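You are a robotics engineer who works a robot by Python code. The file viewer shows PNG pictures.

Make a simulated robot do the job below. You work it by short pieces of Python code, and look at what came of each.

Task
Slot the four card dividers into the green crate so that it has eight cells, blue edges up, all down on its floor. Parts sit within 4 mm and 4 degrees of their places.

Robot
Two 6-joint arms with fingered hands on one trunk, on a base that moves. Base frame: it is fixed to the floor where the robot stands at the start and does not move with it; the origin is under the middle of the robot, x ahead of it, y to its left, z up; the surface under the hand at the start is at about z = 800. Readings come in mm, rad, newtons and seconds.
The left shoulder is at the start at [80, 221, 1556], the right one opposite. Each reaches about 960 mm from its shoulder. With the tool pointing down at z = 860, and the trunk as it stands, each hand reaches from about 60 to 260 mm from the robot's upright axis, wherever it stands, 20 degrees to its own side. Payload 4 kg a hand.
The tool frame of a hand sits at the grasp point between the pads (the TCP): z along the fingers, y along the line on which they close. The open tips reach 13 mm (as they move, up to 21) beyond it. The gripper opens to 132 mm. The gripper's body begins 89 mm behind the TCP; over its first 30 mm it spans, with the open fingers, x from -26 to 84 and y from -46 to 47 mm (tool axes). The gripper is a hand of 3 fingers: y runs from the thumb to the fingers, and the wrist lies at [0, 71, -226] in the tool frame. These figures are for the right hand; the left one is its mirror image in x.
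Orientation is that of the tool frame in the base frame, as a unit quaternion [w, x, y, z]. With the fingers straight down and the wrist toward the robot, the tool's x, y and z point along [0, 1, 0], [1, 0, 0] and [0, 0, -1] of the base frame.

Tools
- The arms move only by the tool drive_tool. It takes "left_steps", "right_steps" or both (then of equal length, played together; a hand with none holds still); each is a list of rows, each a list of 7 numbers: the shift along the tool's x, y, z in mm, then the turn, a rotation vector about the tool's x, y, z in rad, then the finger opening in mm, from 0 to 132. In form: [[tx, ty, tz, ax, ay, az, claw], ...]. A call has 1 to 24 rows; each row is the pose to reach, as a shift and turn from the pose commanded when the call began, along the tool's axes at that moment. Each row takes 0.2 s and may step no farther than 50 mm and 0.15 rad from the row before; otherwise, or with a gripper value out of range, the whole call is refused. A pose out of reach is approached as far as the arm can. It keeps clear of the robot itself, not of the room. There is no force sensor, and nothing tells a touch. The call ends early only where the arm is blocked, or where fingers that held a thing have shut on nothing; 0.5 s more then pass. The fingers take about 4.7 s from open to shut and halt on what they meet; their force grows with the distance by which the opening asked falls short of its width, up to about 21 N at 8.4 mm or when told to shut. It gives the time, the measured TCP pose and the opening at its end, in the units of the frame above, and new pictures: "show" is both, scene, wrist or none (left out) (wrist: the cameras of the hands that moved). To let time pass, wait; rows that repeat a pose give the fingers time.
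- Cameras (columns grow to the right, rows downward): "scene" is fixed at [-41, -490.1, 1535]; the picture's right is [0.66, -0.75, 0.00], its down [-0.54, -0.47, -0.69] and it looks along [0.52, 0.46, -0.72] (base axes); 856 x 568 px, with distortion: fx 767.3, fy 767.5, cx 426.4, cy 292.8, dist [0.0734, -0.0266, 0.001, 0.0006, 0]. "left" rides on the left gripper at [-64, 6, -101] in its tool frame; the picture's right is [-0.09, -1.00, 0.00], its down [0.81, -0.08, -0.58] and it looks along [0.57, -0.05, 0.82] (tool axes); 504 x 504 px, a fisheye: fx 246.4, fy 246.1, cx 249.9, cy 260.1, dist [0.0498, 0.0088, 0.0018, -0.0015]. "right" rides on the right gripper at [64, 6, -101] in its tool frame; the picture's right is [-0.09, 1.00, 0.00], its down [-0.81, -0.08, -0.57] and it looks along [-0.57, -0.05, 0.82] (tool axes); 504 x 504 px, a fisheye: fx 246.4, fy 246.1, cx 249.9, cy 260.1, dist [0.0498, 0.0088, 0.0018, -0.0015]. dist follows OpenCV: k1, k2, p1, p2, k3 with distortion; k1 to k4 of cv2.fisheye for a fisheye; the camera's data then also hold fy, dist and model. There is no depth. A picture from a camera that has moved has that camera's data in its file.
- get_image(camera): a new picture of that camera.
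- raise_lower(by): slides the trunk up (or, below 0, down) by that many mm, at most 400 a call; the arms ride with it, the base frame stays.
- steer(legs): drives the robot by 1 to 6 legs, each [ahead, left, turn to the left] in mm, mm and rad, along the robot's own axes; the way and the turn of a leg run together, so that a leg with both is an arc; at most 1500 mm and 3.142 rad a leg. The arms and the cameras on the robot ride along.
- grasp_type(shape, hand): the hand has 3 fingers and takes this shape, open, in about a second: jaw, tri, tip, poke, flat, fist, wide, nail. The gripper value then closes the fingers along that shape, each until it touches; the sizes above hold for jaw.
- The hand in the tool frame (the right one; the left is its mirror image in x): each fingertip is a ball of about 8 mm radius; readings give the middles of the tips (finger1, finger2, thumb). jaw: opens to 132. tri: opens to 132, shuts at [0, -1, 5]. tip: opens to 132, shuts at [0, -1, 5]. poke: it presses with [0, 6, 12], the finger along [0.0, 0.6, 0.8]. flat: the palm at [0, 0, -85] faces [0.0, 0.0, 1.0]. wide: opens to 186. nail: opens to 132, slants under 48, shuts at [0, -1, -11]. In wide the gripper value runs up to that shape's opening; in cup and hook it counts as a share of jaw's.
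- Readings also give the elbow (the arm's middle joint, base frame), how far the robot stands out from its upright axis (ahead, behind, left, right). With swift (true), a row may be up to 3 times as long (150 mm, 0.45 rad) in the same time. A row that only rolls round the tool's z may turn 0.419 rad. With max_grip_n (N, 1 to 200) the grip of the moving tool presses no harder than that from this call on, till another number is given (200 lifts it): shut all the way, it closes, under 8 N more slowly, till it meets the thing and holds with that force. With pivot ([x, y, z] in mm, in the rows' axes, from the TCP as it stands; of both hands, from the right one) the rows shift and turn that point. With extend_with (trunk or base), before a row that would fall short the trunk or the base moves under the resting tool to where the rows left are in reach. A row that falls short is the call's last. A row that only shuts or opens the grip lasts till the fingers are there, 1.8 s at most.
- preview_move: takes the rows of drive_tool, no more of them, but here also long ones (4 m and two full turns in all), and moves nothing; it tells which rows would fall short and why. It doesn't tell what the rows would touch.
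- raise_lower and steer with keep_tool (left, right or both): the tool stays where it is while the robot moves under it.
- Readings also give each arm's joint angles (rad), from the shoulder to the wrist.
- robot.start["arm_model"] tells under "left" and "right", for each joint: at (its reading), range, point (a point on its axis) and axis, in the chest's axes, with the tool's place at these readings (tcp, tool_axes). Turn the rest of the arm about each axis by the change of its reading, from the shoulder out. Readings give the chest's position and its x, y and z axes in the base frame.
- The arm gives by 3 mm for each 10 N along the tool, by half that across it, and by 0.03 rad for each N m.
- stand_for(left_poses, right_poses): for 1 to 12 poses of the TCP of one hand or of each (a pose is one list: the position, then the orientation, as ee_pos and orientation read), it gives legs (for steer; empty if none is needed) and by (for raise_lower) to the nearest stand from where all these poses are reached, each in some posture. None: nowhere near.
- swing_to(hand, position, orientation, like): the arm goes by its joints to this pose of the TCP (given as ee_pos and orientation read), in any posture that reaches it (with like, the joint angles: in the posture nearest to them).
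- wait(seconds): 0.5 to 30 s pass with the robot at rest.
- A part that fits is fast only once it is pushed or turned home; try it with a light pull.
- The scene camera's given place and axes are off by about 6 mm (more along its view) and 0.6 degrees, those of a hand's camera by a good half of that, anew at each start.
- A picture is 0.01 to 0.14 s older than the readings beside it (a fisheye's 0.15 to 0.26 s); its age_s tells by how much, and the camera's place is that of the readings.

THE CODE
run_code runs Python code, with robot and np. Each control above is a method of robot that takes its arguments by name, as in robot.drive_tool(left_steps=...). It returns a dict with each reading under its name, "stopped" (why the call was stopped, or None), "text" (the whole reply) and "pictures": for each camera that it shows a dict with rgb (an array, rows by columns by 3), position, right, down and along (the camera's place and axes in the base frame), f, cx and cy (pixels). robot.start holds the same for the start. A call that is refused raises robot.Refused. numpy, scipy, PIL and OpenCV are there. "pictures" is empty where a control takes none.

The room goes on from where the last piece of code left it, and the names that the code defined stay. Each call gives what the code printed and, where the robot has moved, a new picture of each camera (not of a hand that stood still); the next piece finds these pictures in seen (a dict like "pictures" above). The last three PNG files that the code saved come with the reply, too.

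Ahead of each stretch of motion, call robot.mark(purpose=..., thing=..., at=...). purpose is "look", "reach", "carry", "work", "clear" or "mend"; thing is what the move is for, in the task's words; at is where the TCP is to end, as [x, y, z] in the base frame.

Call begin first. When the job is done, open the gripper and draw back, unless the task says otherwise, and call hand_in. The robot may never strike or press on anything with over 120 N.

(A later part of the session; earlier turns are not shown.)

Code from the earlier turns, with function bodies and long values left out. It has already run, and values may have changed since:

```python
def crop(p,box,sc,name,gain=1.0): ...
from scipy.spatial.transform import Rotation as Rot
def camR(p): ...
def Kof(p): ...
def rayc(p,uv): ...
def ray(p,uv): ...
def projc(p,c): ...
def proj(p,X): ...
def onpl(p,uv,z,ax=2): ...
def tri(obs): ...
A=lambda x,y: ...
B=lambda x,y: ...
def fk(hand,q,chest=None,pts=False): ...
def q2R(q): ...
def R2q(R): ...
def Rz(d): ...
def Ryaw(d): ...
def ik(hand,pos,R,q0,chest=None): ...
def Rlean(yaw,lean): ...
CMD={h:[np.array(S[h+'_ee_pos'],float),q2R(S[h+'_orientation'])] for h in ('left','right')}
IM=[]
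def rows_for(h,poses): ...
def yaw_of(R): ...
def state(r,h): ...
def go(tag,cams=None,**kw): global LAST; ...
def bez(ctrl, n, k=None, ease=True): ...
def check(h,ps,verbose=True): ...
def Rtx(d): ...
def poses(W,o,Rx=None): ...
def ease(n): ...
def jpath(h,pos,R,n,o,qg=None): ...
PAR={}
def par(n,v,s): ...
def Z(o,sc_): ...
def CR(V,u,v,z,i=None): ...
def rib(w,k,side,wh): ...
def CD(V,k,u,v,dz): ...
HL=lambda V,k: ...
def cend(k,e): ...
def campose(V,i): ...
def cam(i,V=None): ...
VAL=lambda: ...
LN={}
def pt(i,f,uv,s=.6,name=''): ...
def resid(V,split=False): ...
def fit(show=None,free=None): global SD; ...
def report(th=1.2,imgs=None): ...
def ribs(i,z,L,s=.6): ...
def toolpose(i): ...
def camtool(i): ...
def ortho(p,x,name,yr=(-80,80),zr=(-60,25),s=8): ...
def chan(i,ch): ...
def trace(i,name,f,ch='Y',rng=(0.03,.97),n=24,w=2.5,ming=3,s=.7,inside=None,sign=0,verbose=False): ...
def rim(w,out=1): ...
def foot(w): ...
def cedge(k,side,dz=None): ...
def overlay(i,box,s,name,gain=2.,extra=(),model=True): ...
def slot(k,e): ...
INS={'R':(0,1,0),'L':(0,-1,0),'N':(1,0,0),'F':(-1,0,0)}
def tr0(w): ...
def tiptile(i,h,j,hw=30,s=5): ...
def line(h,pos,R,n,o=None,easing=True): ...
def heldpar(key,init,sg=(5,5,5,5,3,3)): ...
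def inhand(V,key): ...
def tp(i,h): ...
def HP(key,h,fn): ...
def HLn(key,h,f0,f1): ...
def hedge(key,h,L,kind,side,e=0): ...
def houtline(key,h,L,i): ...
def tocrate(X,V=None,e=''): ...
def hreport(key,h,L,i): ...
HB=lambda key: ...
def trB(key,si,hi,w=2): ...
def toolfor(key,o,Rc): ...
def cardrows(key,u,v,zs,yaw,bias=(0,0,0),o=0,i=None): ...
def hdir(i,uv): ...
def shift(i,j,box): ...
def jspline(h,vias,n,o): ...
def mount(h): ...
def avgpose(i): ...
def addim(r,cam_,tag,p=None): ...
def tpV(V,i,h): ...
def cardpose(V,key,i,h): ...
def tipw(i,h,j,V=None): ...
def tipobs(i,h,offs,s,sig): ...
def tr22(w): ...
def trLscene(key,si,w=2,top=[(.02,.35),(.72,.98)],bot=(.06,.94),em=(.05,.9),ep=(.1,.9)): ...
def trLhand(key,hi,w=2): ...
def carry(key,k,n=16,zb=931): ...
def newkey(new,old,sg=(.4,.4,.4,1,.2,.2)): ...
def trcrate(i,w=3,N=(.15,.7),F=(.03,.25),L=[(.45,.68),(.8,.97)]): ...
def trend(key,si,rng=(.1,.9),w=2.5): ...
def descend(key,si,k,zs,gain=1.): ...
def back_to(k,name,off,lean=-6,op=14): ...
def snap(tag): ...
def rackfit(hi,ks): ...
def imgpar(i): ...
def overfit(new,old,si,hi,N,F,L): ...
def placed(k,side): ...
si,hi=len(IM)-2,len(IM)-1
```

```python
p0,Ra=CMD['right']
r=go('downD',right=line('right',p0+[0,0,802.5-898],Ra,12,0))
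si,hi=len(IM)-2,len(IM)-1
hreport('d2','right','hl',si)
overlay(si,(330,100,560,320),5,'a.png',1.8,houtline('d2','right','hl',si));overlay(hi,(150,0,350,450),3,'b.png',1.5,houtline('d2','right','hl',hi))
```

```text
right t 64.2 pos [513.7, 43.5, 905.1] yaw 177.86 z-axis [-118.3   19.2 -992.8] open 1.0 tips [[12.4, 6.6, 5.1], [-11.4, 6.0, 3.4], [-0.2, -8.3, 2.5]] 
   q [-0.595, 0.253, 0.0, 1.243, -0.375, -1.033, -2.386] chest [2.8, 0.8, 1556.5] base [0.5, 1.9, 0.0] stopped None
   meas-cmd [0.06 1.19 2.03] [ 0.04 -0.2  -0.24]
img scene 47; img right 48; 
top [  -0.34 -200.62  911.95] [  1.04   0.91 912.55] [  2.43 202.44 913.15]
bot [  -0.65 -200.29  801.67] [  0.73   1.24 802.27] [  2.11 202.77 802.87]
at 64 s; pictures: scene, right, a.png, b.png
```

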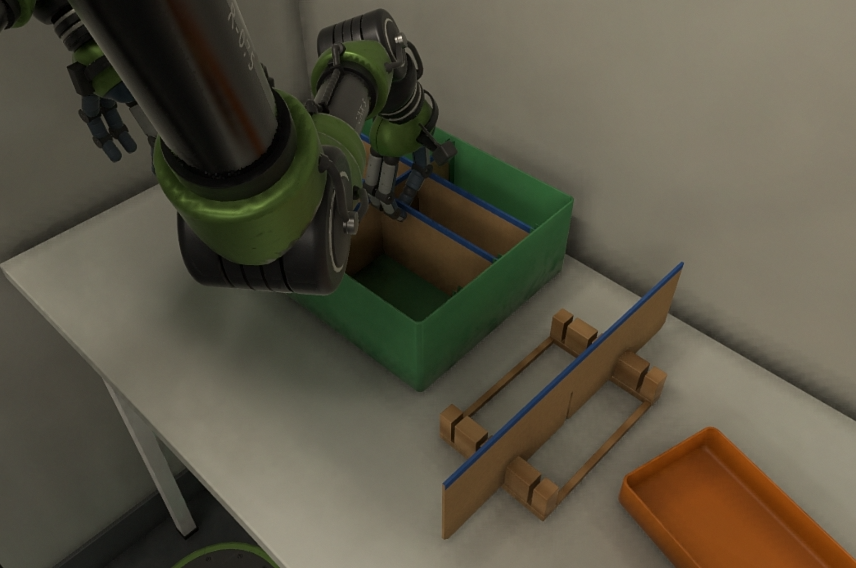

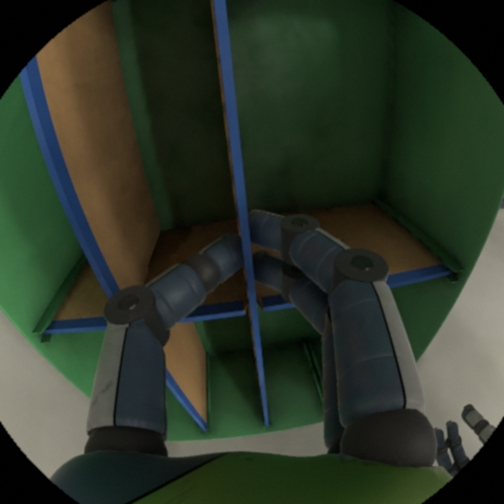

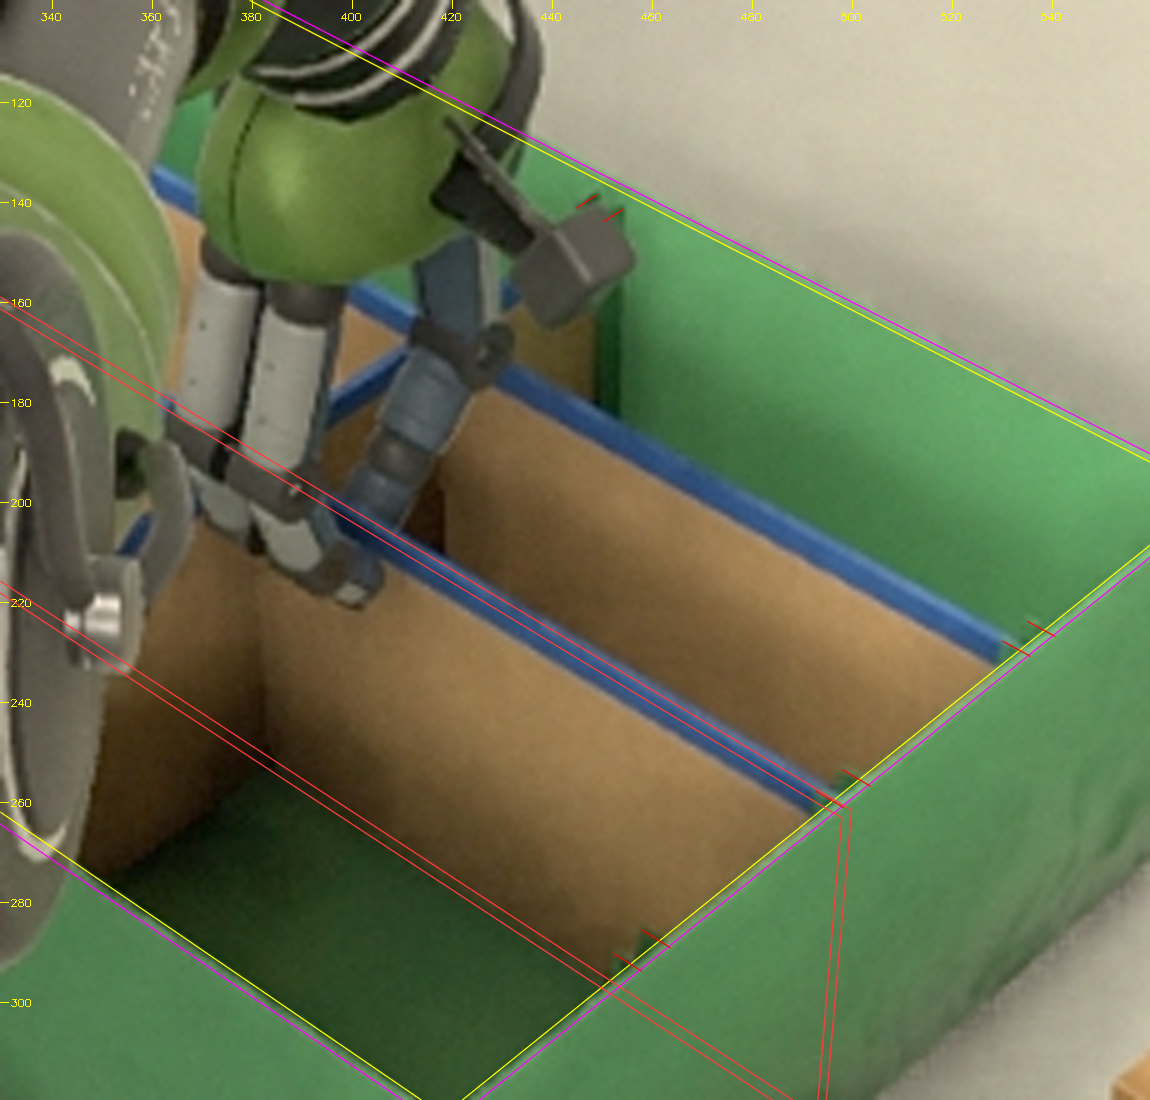

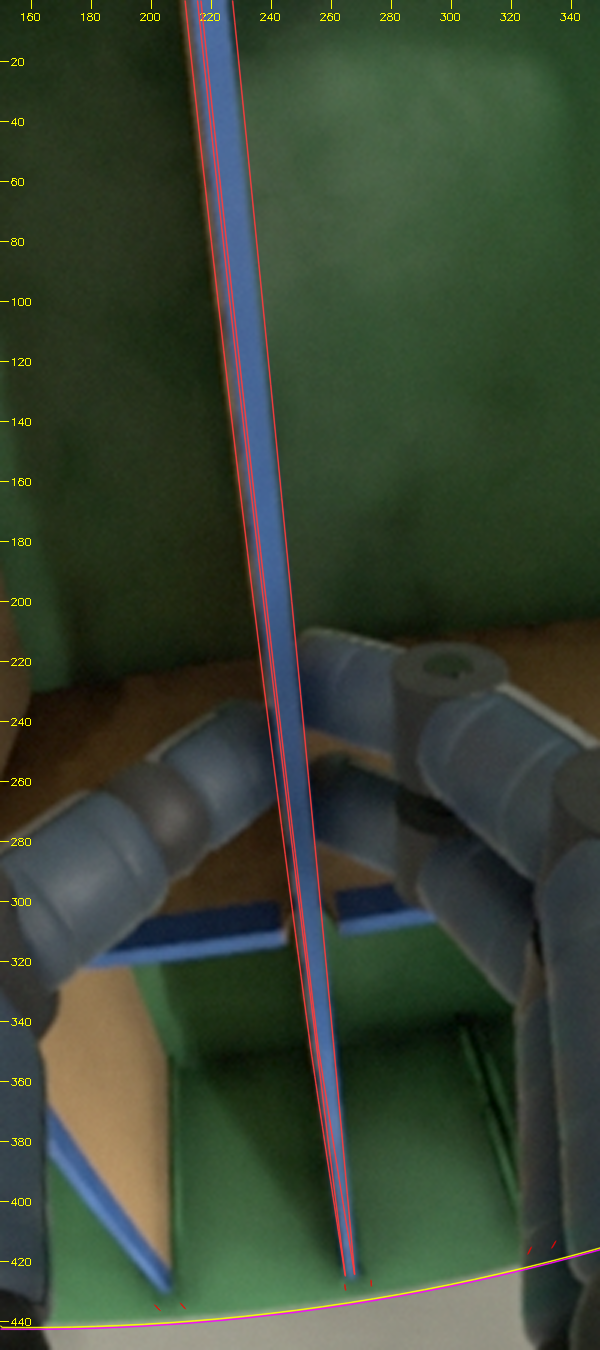

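```python
V=VAL()
r=back_to('C','third long card divider',-2.5,op=18)
si,hi=len(IM)-2,len(IM)-1
d=rackfit(hi,[('C',1),('C',-1)]);report(imgs=(hi,))
```

```text
every row is in reach
right fingertips at the last pose, as now bent (base frame): [[390.0, -270.0, 947.0], [414.0, -271.0, 948.0], [401.0, -284.0, 947.0]]
right t 67.1 pos [511.8, 43.2, 965.8] yaw 177.86 z-axis [-118.3   19.2 -992.8] open 16.1 tips [[12.2, 16.1, 5.0], [-12.0, 16.2, 5.0], [0.3, -16.4, 3.9]] 
   q [-0.595, 0.232, 0.0, 1.45, -0.344, -1.208, -2.459] chest [3.0, 0.8, 1556.4] base [0.5, 1.9, 0.0] stopped None
   meas-cmd [-1.84  0.89  0.73] [ 0.04 -0.2  -0.24]
img scene 49; img right 50; 
right t 71.1 pos [401.2, -277.2, 950.8] yaw 86.34 z-axis [  11.4  107.5 -994.1] open 18.1 tips [[12.2, 16.1, 5.0], [-12.0, 16.2, 5.0], [-0.6, -18.6, 4.3]] 
   q [0.03, -0.157, 0.0, 1.85, -0.595, -1.688, -1.609] chest [2.2, 0.1, 1556.0] base [0.5, 1.9, 0.0] stopped None
   meas-cmd [-1.37  0.55  0.8 ] [ 0.19 -0.27 -0.09]
img scene 51; img right 52; 
cost 214.4 n 2324 it 2
i52_t0=-0.77(0.28)  i52_r0=0.01(0.10)  i52_t1=0.11(0.99)  i52_r1=0.10(0.09)  i52_t2=-0.01(1.00)  i52_r2=-0.18(0.07)
cost 214.2 n 2324 it 0
i52_t0=-0.77(0.28)  i52_r0=0.01(0.10)  i52_t1=0.12(0.99)  i52_r1=0.10(0.09)  i52_t2=-0.04(1.00)  i52_r2=-0.18(0.07)
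tool in card frame [-34.47  -1.45  31.24] 0.21627958736741482
(52, 'C1') 23 mean -0.11 sd 0.17 | (52, 'C-1') 23 mean 0.04 sd 0.37 |
at 71 s; pictures: scene, right
```

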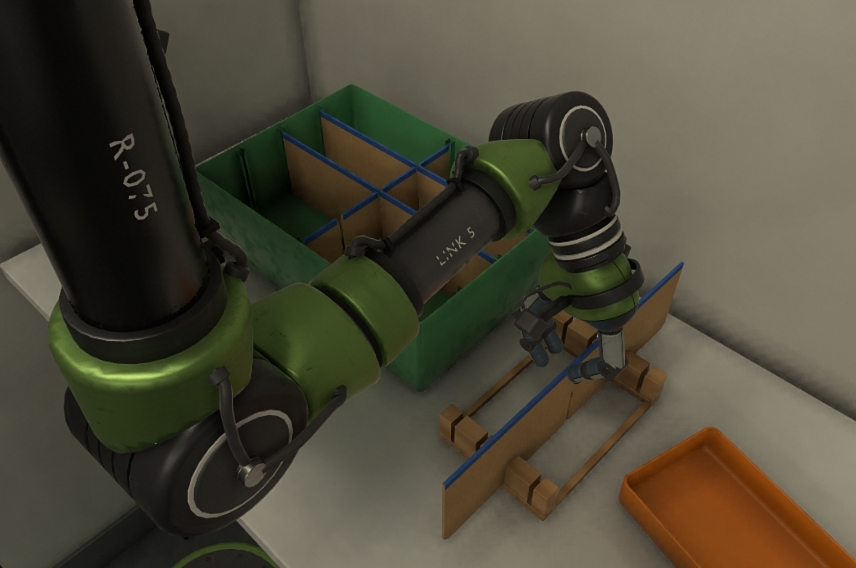

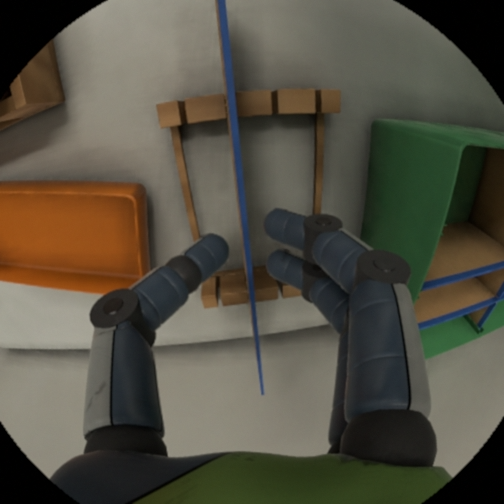

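```python
RG=Ryaw(86.3)@Rtx(-6)
g=CMD['right'][0]+Rz(V['ryaw'])@[0.5,1.2,0];g[2]=909.5
r=go('gripC',right=line('right',g,RG,6,15)+[(g,RG,0)]*2)
assert r['stopped'] is None
robot.mark(purpose='carry',thing='third long card divider',at=CR(V,-V['s'],-34,904).tolist())
r=go('liftC',right=line('right',[g[0],g[1],1042],RG,10,0))
si,hi=len(IM)-2,len(IM)-1
heldpar('c1',[-33.5,1,-9,6,0.5,0])
for w in(4,2):
    trLscene('c1',si,w,top=[(.02,.35),(.82,.98)],bot=[(.05,.47),(.8,.95)]);trLhand('c1',hi,w);trace(hi,'rimNi',rim('N',0),'G',(.02,.3),w=w,inside=INS['N'],sign=-1);trace(hi,'rimRi',rim('R',0),'G',(.03,.22),w=w,inside=INS['R'],sign=-1)
    fit(HB('c1'),lambda n:n.startswith(('Hc1',f'i{hi}_')))
report(imgs=(si,hi));hreport('c1','right','hl',si)
overlay(si,(430,150,740,500),3.5,'a.png',1.6,houtline('c1','right','hl',si));overlay(hi,(150,0,350,450),3,'b.png',1.3,houtline('c1','right','hl',hi))
```

```text
right t 74.1 pos [402.6, -275.1, 910.7] yaw 86.33 z-axis [   9.4  107.6 -994.1] open 1.9 tips [[12.1, 6.0, 4.7], [-11.6, 6.4, 3.5], [0.5, -7.9, 2.8]] 
   q [0.024, -0.148, 0.0, 1.728, -0.592, -1.595, -1.541] chest [2.3, 0.1, 1556.0] base [0.5, 1.9, 0.0] stopped None
   meas-cmd [-0.55  1.48  1.2 ] [ 0.19 -0.16  0.02]
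img scene 53; img right 54; 
right t 76.6 pos [401.6, -274.4, 1042.8] yaw 86.33 z-axis [   9.4  107.6 -994.1] open 1.8 tips [[12.1, 6.0, 4.7], [-11.6, 6.4, 3.5], [0.5, -7.9, 2.8]] 
   q [0.026, -0.119, 0.0, 2.086, -0.634, -1.915, -1.768] chest [2.3, 0.1, 1556.0] base [0.5, 1.9, 0.0] stopped None
   meas-cmd [-1.55  2.18  0.8 ] [ 0.19 -0.16  0.02]
img scene 55; img right 56; 
cost 229.2 n 2478 it 3
Hc1_0=-27.93(0.76)  Hc1_1=1.21(0.11)  Hc1_2=-9.49(0.82)  Hc1_3=6.83(0.15)  Hc1_4=-0.35(0.24)  Hc1_5=-0.58(0.06)
cost 230.3 n 2508 it 1
Hc1_0=-27.98(0.75)  Hc1_1=1.17(0.11)  Hc1_2=-9.73(0.81)  Hc1_3=7.06(0.10)  Hc1_4=-0.33(0.23)  Hc1_5=-0.65(0.05)
(55, 'htop') 23 mean -0.09 sd 0.10 | (55, 'hbot') 21 mean -0.15 sd 0.10 | (55, 'hend-') 8 mean 0.14 sd 0.18 | (55, 'hend+') 23 mean 0.29 sd 0.16 | (56, 'htop1') 22 mean -0.09 sd 0.28 | (56, 'htop-1') 22 mean -0.27 sd 0.33 | (56, 'hbot') 17 mean -0.01 sd 0.29 | (56, 'rimNi') 24 mean -0.02 sd 0.25 | (56, 'rimRi') 24 mean -0.05 sd 0.13 | 
top [-273.8  -352.8  1050.55] [ -72.32 -357.11 1052.35] [ 129.16 -361.42 1054.15]
bot [-272.86 -354.68  940.29] [ -71.38 -358.99  942.09] [ 130.1  -363.3   943.89]
at 77 s; pictures: scene, right, a.png, b.png
```

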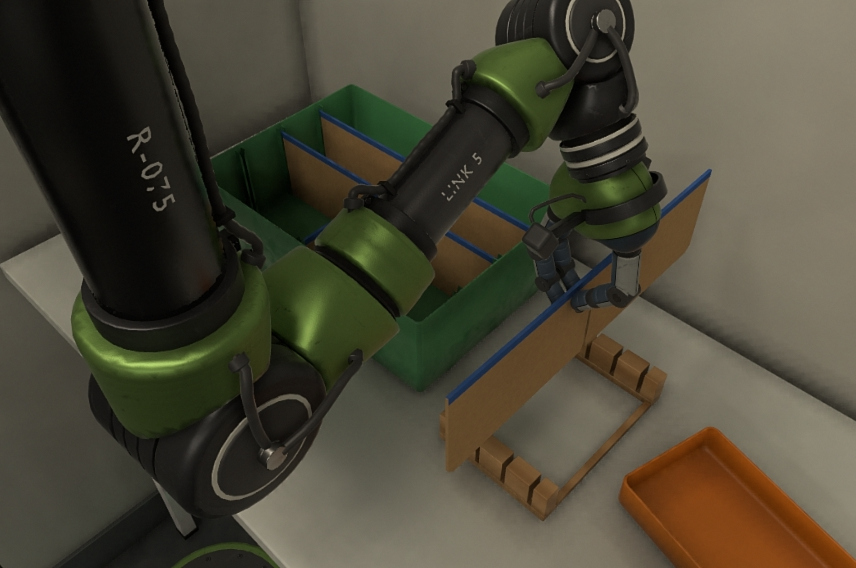

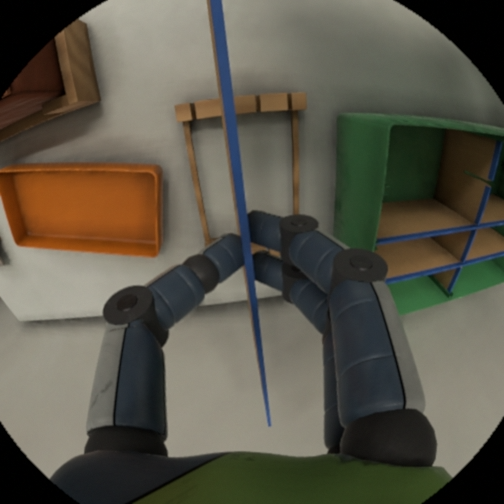

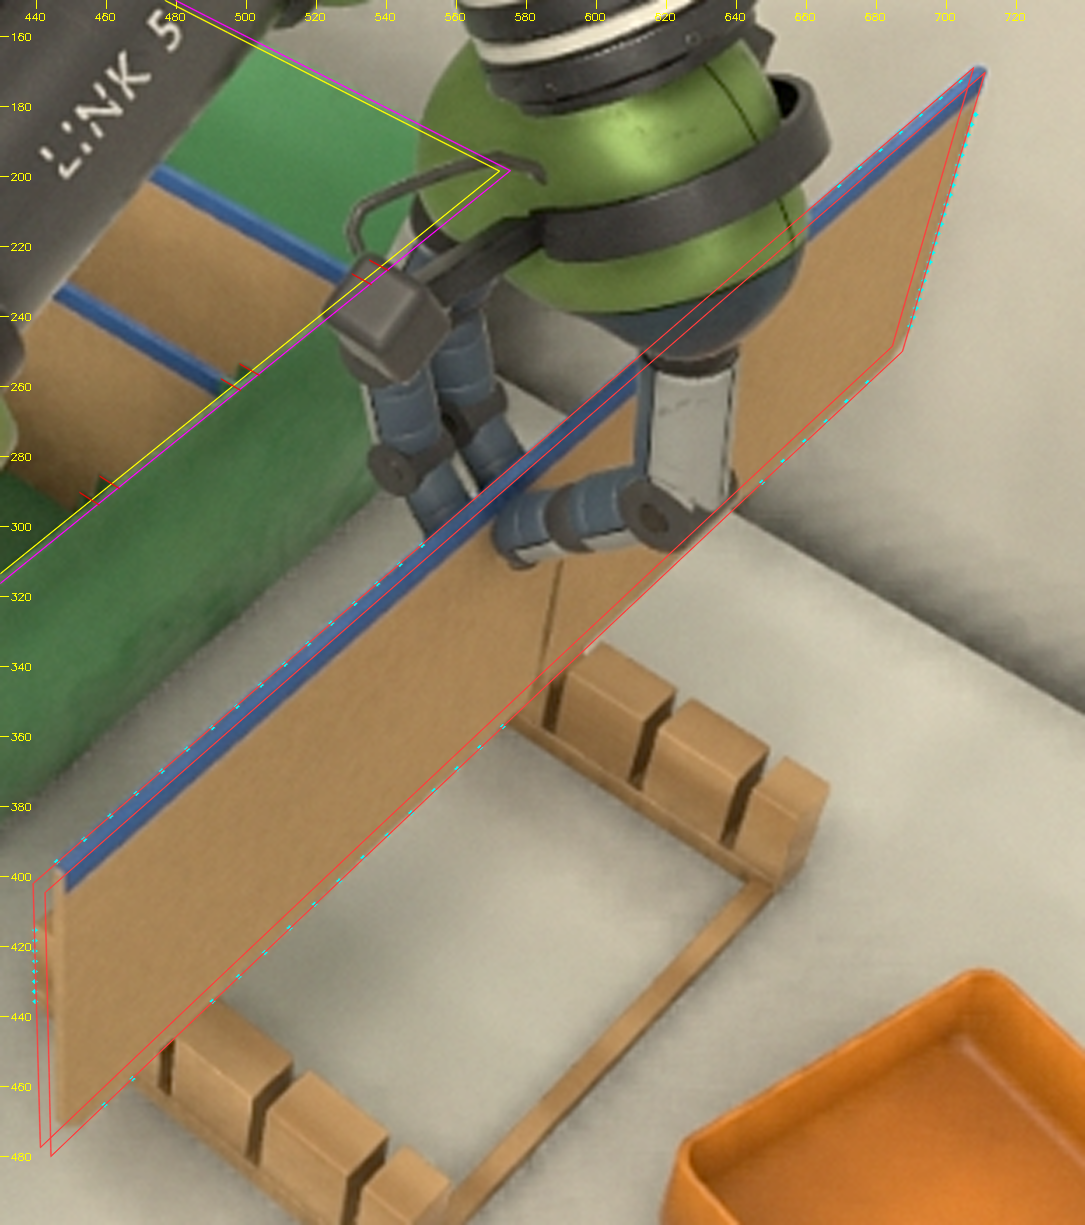

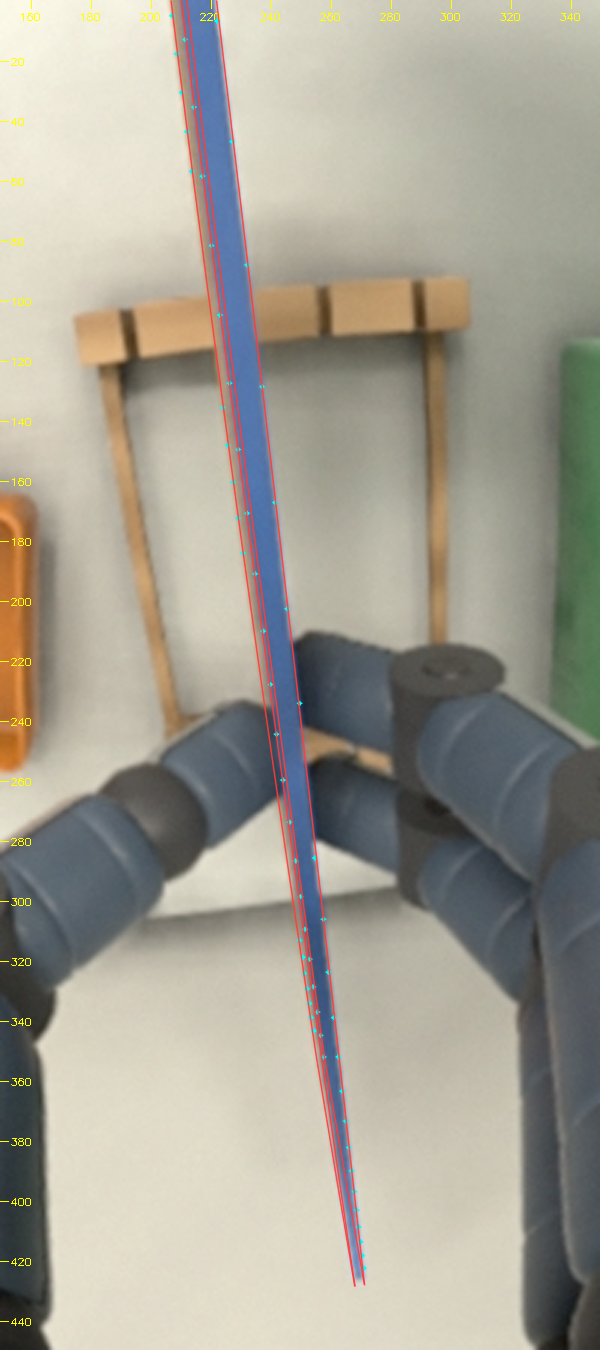

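```python
LN.pop((55,'hend-'),None)
z=Z((430,150),3.5)
pt(55,HP('c1','right',lambda V:(-V['hl'],0,0)),z(59,868),.7,'h-');pt(55,HP('c1','right',lambda V:(-V['hl'],0,-V['h']+V['cham'])),z(60,1120),1,'hb-')
pt(56,HP('c1','right',lambda V:(V['hl'],0,0)),Z((150,0),3)(360,1281),.7,'h+')
fit(HB('c1'),lambda n:n.startswith(('Hc1','i56_')));report(imgs=(55,56))
assert abs(PAR['Hc1_0'][0]+33.5)<2.5
ps=carry('c1',-1,18,931)
ps=[(p+s*np.array([0,-1.,0]),R,o) for (p,R,o),s in zip(ps,ease(18))]
check('right',ps,False);print(max(Rot.from_matrix(a[1].T@b[1]).magnitude() for a,b in zip(ps,ps[1:])))
t=robot.preview_move(right_steps=rows_for('right',ps+cardrows('c1',-V['s'],0,[880,802],90)))['text'];print(t)
if t.startswith('every'):
    r=go('overC',right=ps,cams=['left','scene','right']);si,hi=len(IM)-2,len(IM)-1
    hreport('c1','right','hl',si)
    overlay(si,(200,40,520,320),4,'a.png',1.8,houtline('c1','right','hl',si));overlay(hi,(0,0,504,450),2.5,'b.png',1.3,houtline('c1','right','hl',hi))
```

```text
cost 217.9 n 2506 it 4
Hc1_0=-34.09(0.85)  Hc1_1=1.22(0.10)  Hc1_2=-8.45(0.70)  Hc1_3=7.07(0.10)  Hc1_4=0.34(0.17)  Hc1_5=-0.72(0.05)
(55, 'htop') 23 mean -0.10 sd 0.06 | (55, 'hbot') 21 mean -0.06 sd 0.08 | (55, 'hend+') 23 mean -0.01 sd 0.11 | (56, 'htop1') 22 mean -0.19 sd 0.22 | (56, 'htop-1') 22 mean -0.20 sd 0.18 | (56, 'hbot') 17 mean 0.06 sd 0.12 | (56, 'rimNi') 24 mean 0.04 sd 0.18 | (56, 'rimRi') 24 mean -0.14 sd 0.11 | 
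card extent [ 235.73 -276.16  931.  ] [639.75 280.44 945.41]
0.13568204430112554
every row is in reach
right fingertips at the last pose, as now bent (base frame): [[433.0, 35.0, 900.0], [434.0, 59.0, 902.0], [447.0, 46.0, 901.0]]
right t 80.6 pos [438.2, 44.4, 1034.7] yaw 177.17 z-axis [-124.     8.7 -992.2] open 1.3 tips [[11.2, 5.1, 5.8], [-11.6, 6.4, 3.5], [0.5, -7.9, 2.8]] 
   q [-0.702, 0.11, 0.0, 1.806, -0.38, -1.478, -2.442] chest [2.1, 1.2, 1555.8] base [0.5, 1.9, 0.0] stopped None
   meas-cmd [-2.17  0.38  2.13] [-0.14  0.08 -0.09]
img left 57; img scene 58; img right 59; 
top [ -73.56 -201.19 1043.44] [ -73.52    0.34 1042.8 ] [ -73.48  201.88 1042.16]
bot [ -73.76 -201.54  933.16] [-73.72  -0.01 932.52] [-73.68 201.52 931.87]
at 81 s; pictures: scene, right, a.png, b.png
```

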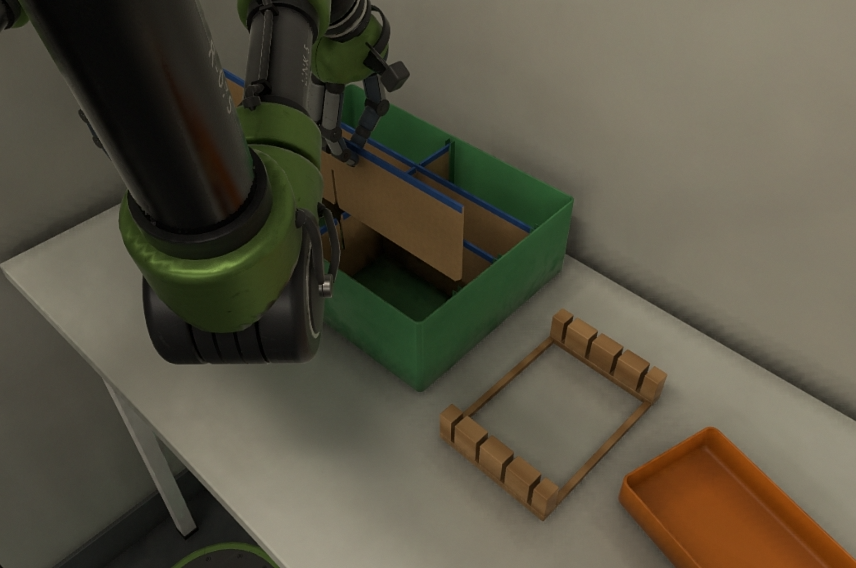

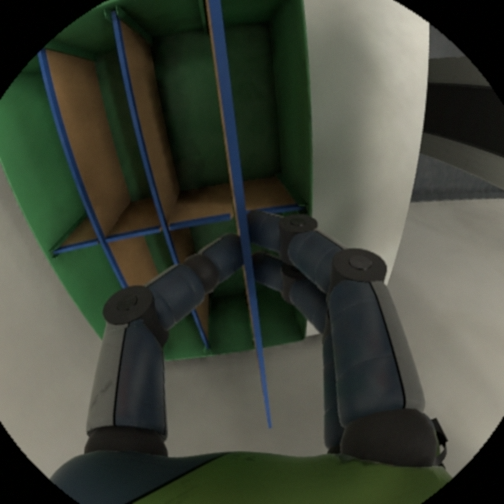

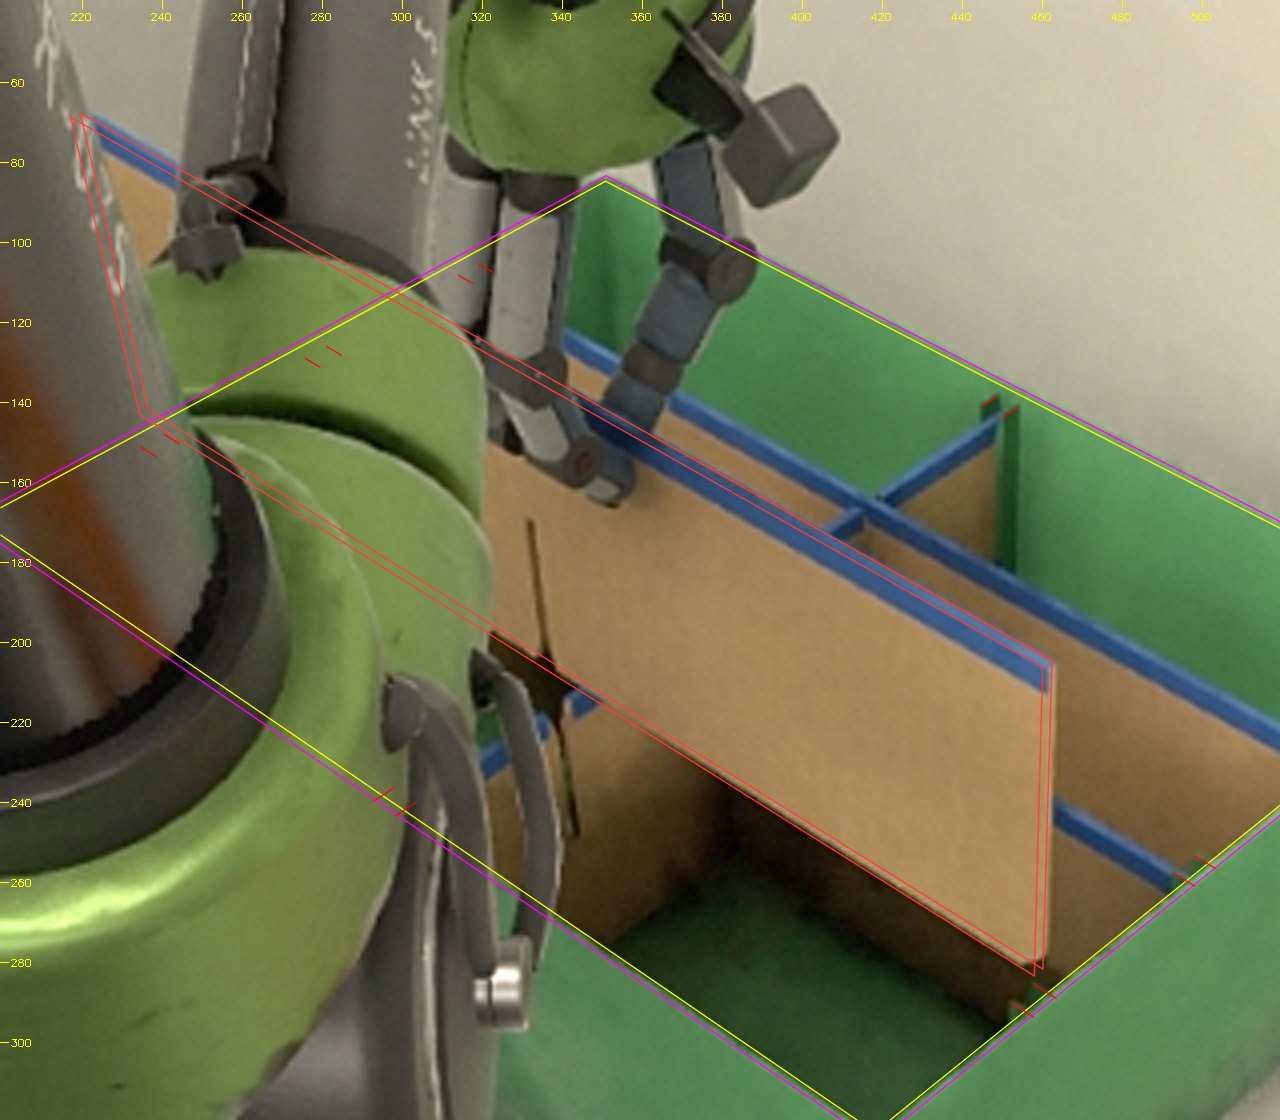

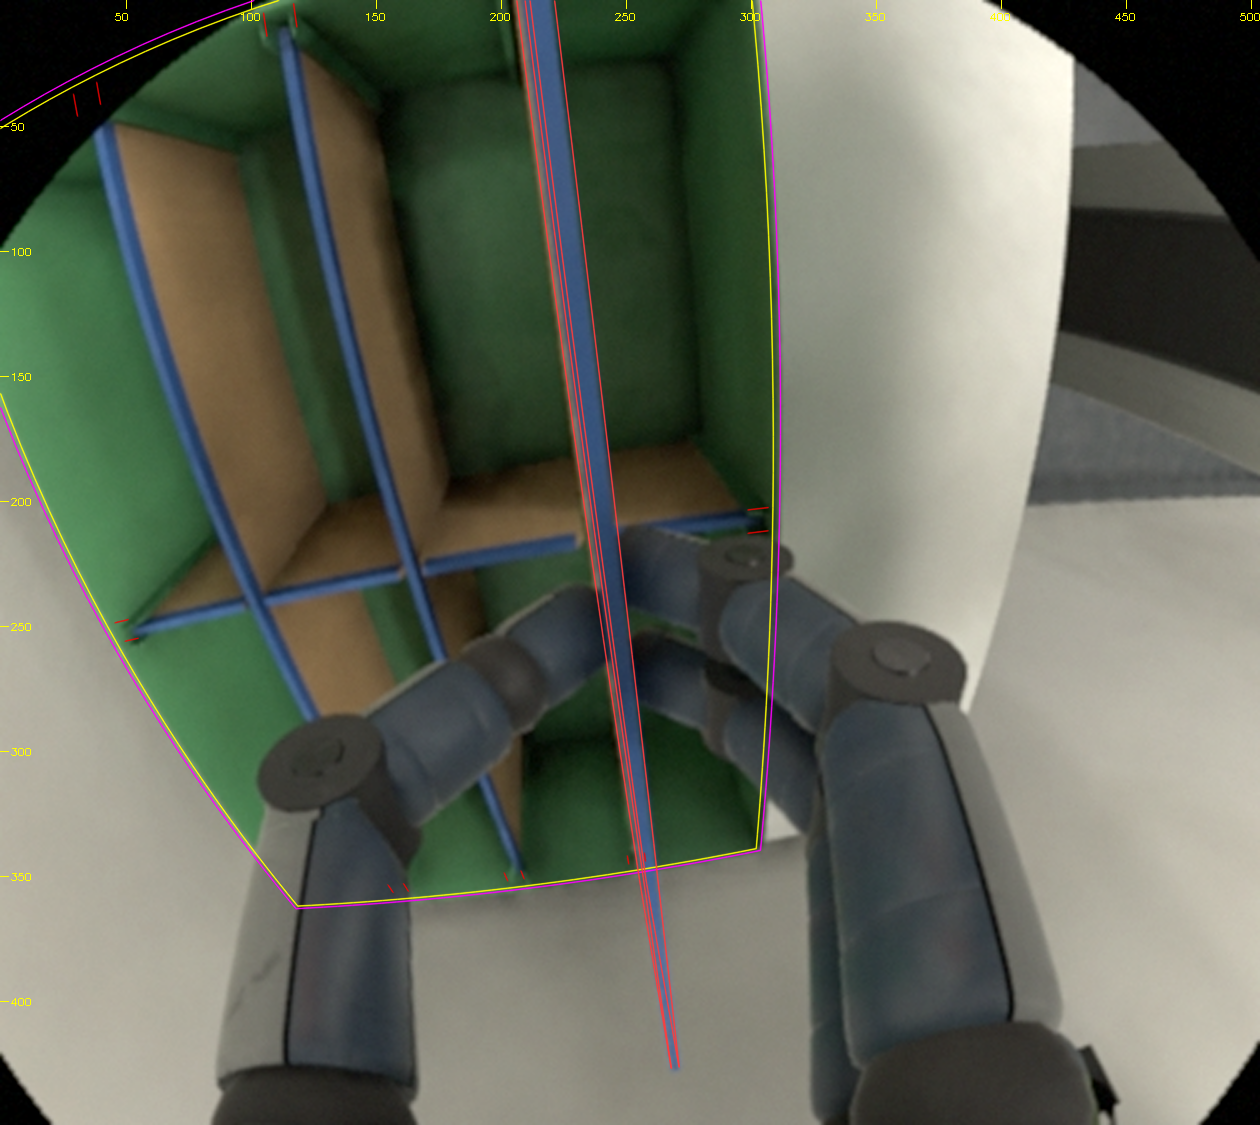

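```python
trace(59,'PD',placed(0,1),'blue',[(.05,.47),(.52,.58),(.88,.97)],w=2.5,inside=(-1,0,0),sign=1)
pt(59,lambda V,i:CR(V,0,V['hl'],V['zf']+V['h'],i),Z((0,0),2.5)(516,872),1,'PD+')
overfit('c2','c1',58,59,[(.03,.48),(.93,.98)],(.33,.75),[(.03,.22),(.3,.72)])
trace(58,'htop2',hedge('c2','right','hl','top',-1),'blue',(.89,.97),w=2.5,inside=(-1,0,0),sign=1,n=6)
pt(59,HP('c2','right',lambda V:(V['hl'],0,0)),Z((0,0),2.5)(675,1071),.7,'h+')
fit(HB('c2'),lambda n:n.startswith(('Hc2','i59_')));report(imgs=(58,59));hreport('c2','right','hl',58);print(PAR['s'][0])
```

```text
no edge 59 hbot
cost 248.4 n 2736 it 2

no edge 59 hbot
cost 247.9 n 2737 it 1
Hc2_0=-33.58(0.51)  Hc2_1=1.10(0.11)  Hc2_2=-8.21(0.49)  Hc2_3=7.32(0.11)  Hc2_4=0.24(0.19)  Hc2_5=-0.81(0.06)  i59_t0=0.50(0.34)  i59_r0=-0.06(0.07)  i59_t1=-0.42(0.48)  i59_r1=-0.24(0.07)  i59_t2=-1.31(0.42)  i59_r2=0.04(0.07)
(59, 'PD') 23 mean 0.53 sd 0.45 | (58, 'htop') 24 mean -0.04 sd 0.11 | (58, 'hbot') 24 mean 0.02 sd 0.06 | (59, 'htop1') 23 mean 0.07 sd 0.19 | (59, 'htop-1') 23 mean 0.02 sd 0.17 | (58, 'hend-') 24 mean 0.09 sd 0.19 | (59, 'rimN') 22 mean 0.14 sd 0.31 | (59, 'rimF') 23 mean -0.71 sd 0.20 | (59, 'rimL') 22 mean 0.10 sd 0.34 | (59, 'hbot') 21 mean 0.07 sd 0.25 | 
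top [ -73.73 -202.68 1043.66] [ -73.34   -1.15 1043.46] [ -72.95  200.38 1043.26]
bot [ -73.11 -202.79  933.38] [-72.72  -1.26 933.18] [-72.33 200.27 932.98]
cost 250.1 n 2745 it 1
Hc2_0=-33.57(0.51)  Hc2_1=1.12(0.10)  Hc2_2=-8.55(0.38)  Hc2_3=7.31(0.11)  Hc2_4=0.10(0.12)  Hc2_5=-0.81(0.06)
(59, 'PD') 23 mean 0.53 sd 0.46 | (58, 'htop') 24 mean -0.04 sd 0.12 | (58, 'hbot') 24 mean 0.04 sd 0.05 | (59, 'htop1') 23 mean 0.06 sd 0.19 | (59, 'htop-1') 23 mean 0.00 sd 0.18 | (58, 'hend-') 24 mean 0.11 sd 0.16 | (59, 'rimN') 22 mean 0.15 sd 0.32 | (59, 'rimF') 23 mean -0.71 sd 0.19 | (59, 'rimL') 22 mean 0.07 sd 0.34 | (59, 'hbot') 21 mean 0.07 sd 0.24 | (58, 'htop2') 6 mean -0.02 sd 0.05 | 
top [ -73.73 -202.78 1043.5 ] [ -73.35   -1.24 1043.8 ] [ -72.98  200.29 1044.11]
bot [ -73.1  -202.61  933.22] [-72.73  -1.08 933.52] [-72.35 200.46 933.82]
72.1707158818099
at 81 s; pictures: b.png, a.png
```

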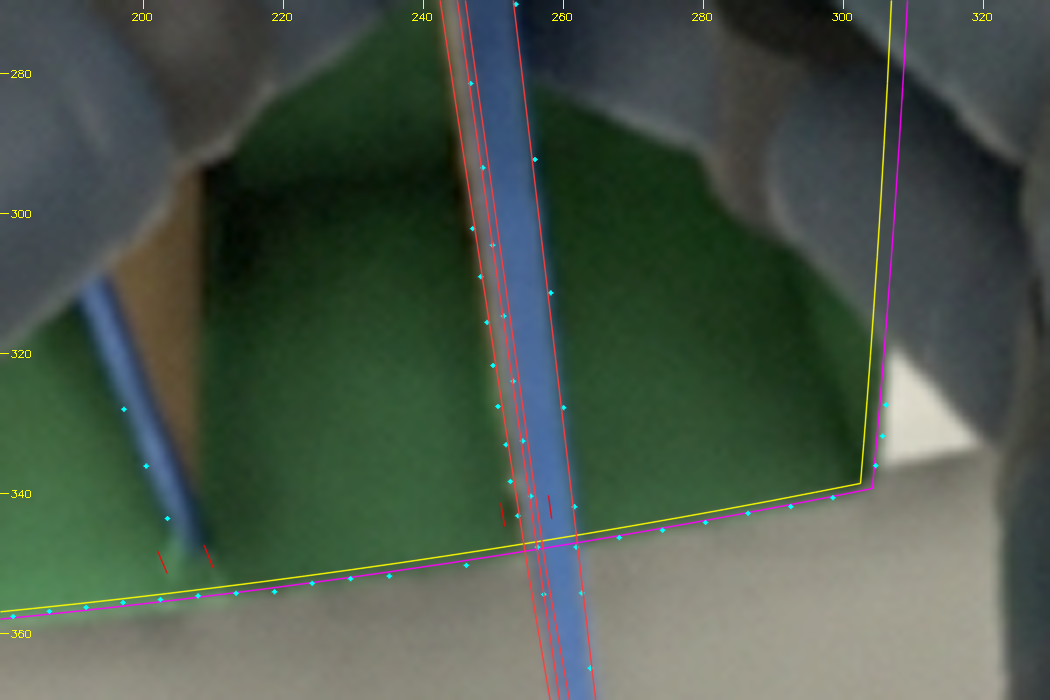

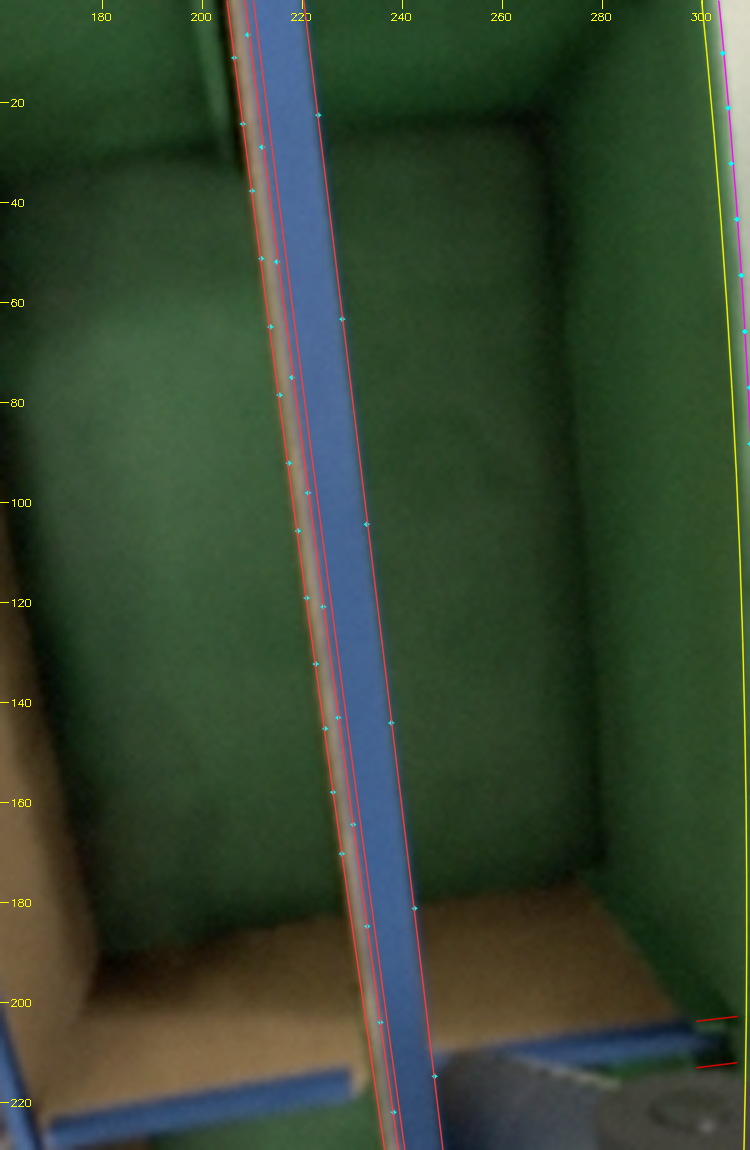

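```python
r=go('inC',right=descend('c2',58,-1,[931,928,924,919,914,908,902,898],.85),cams=['left','scene','right'])
si,hi=len(IM)-2,len(IM)-1
hreport('c2','right','hl',si)
overlay(si,(300,120,530,340),5,'a.png',1.8,houtline('c2','right','hl',si));overlay(hi,(150,0,350,450),3,'b.png',1.5,houtline('c2','right','hl',hi));crop(IM[si-1],(200,0,504,200),4,'c.png',2.5)
```

```text
correction [1.04 1.01] [-0.06  0.28  0.09]
right t 82.7 pos [439.8, 47.3, 999.2] yaw 177.17 z-axis [-124.     8.7 -992.2] open 1.7 tips [[11.2, 5.1, 5.8], [-11.6, 6.4, 3.5], [0.5, -7.9, 2.8]] 
   q [-0.703, 0.094, 0.0, 1.721, -0.386, -1.386, -2.402] chest [2.0, 1.1, 1555.8] base [0.5, 1.9, 0.0] stopped None
   meas-cmd [-1.61  2.27  2.11] [-0.08 -0.2  -0.18]
img left 60; img scene 61; img right 62; 
top [ -72.36 -199.54 1006.95] [ -72.55    2.   1007.37] [ -72.74  203.53 1007.79]
bot [ -72.   -199.31  896.67] [-72.19   2.23 897.09] [-72.38 203.76 897.51]
at 83 s; pictures: scene, right, a.png, b.png, c.png
```

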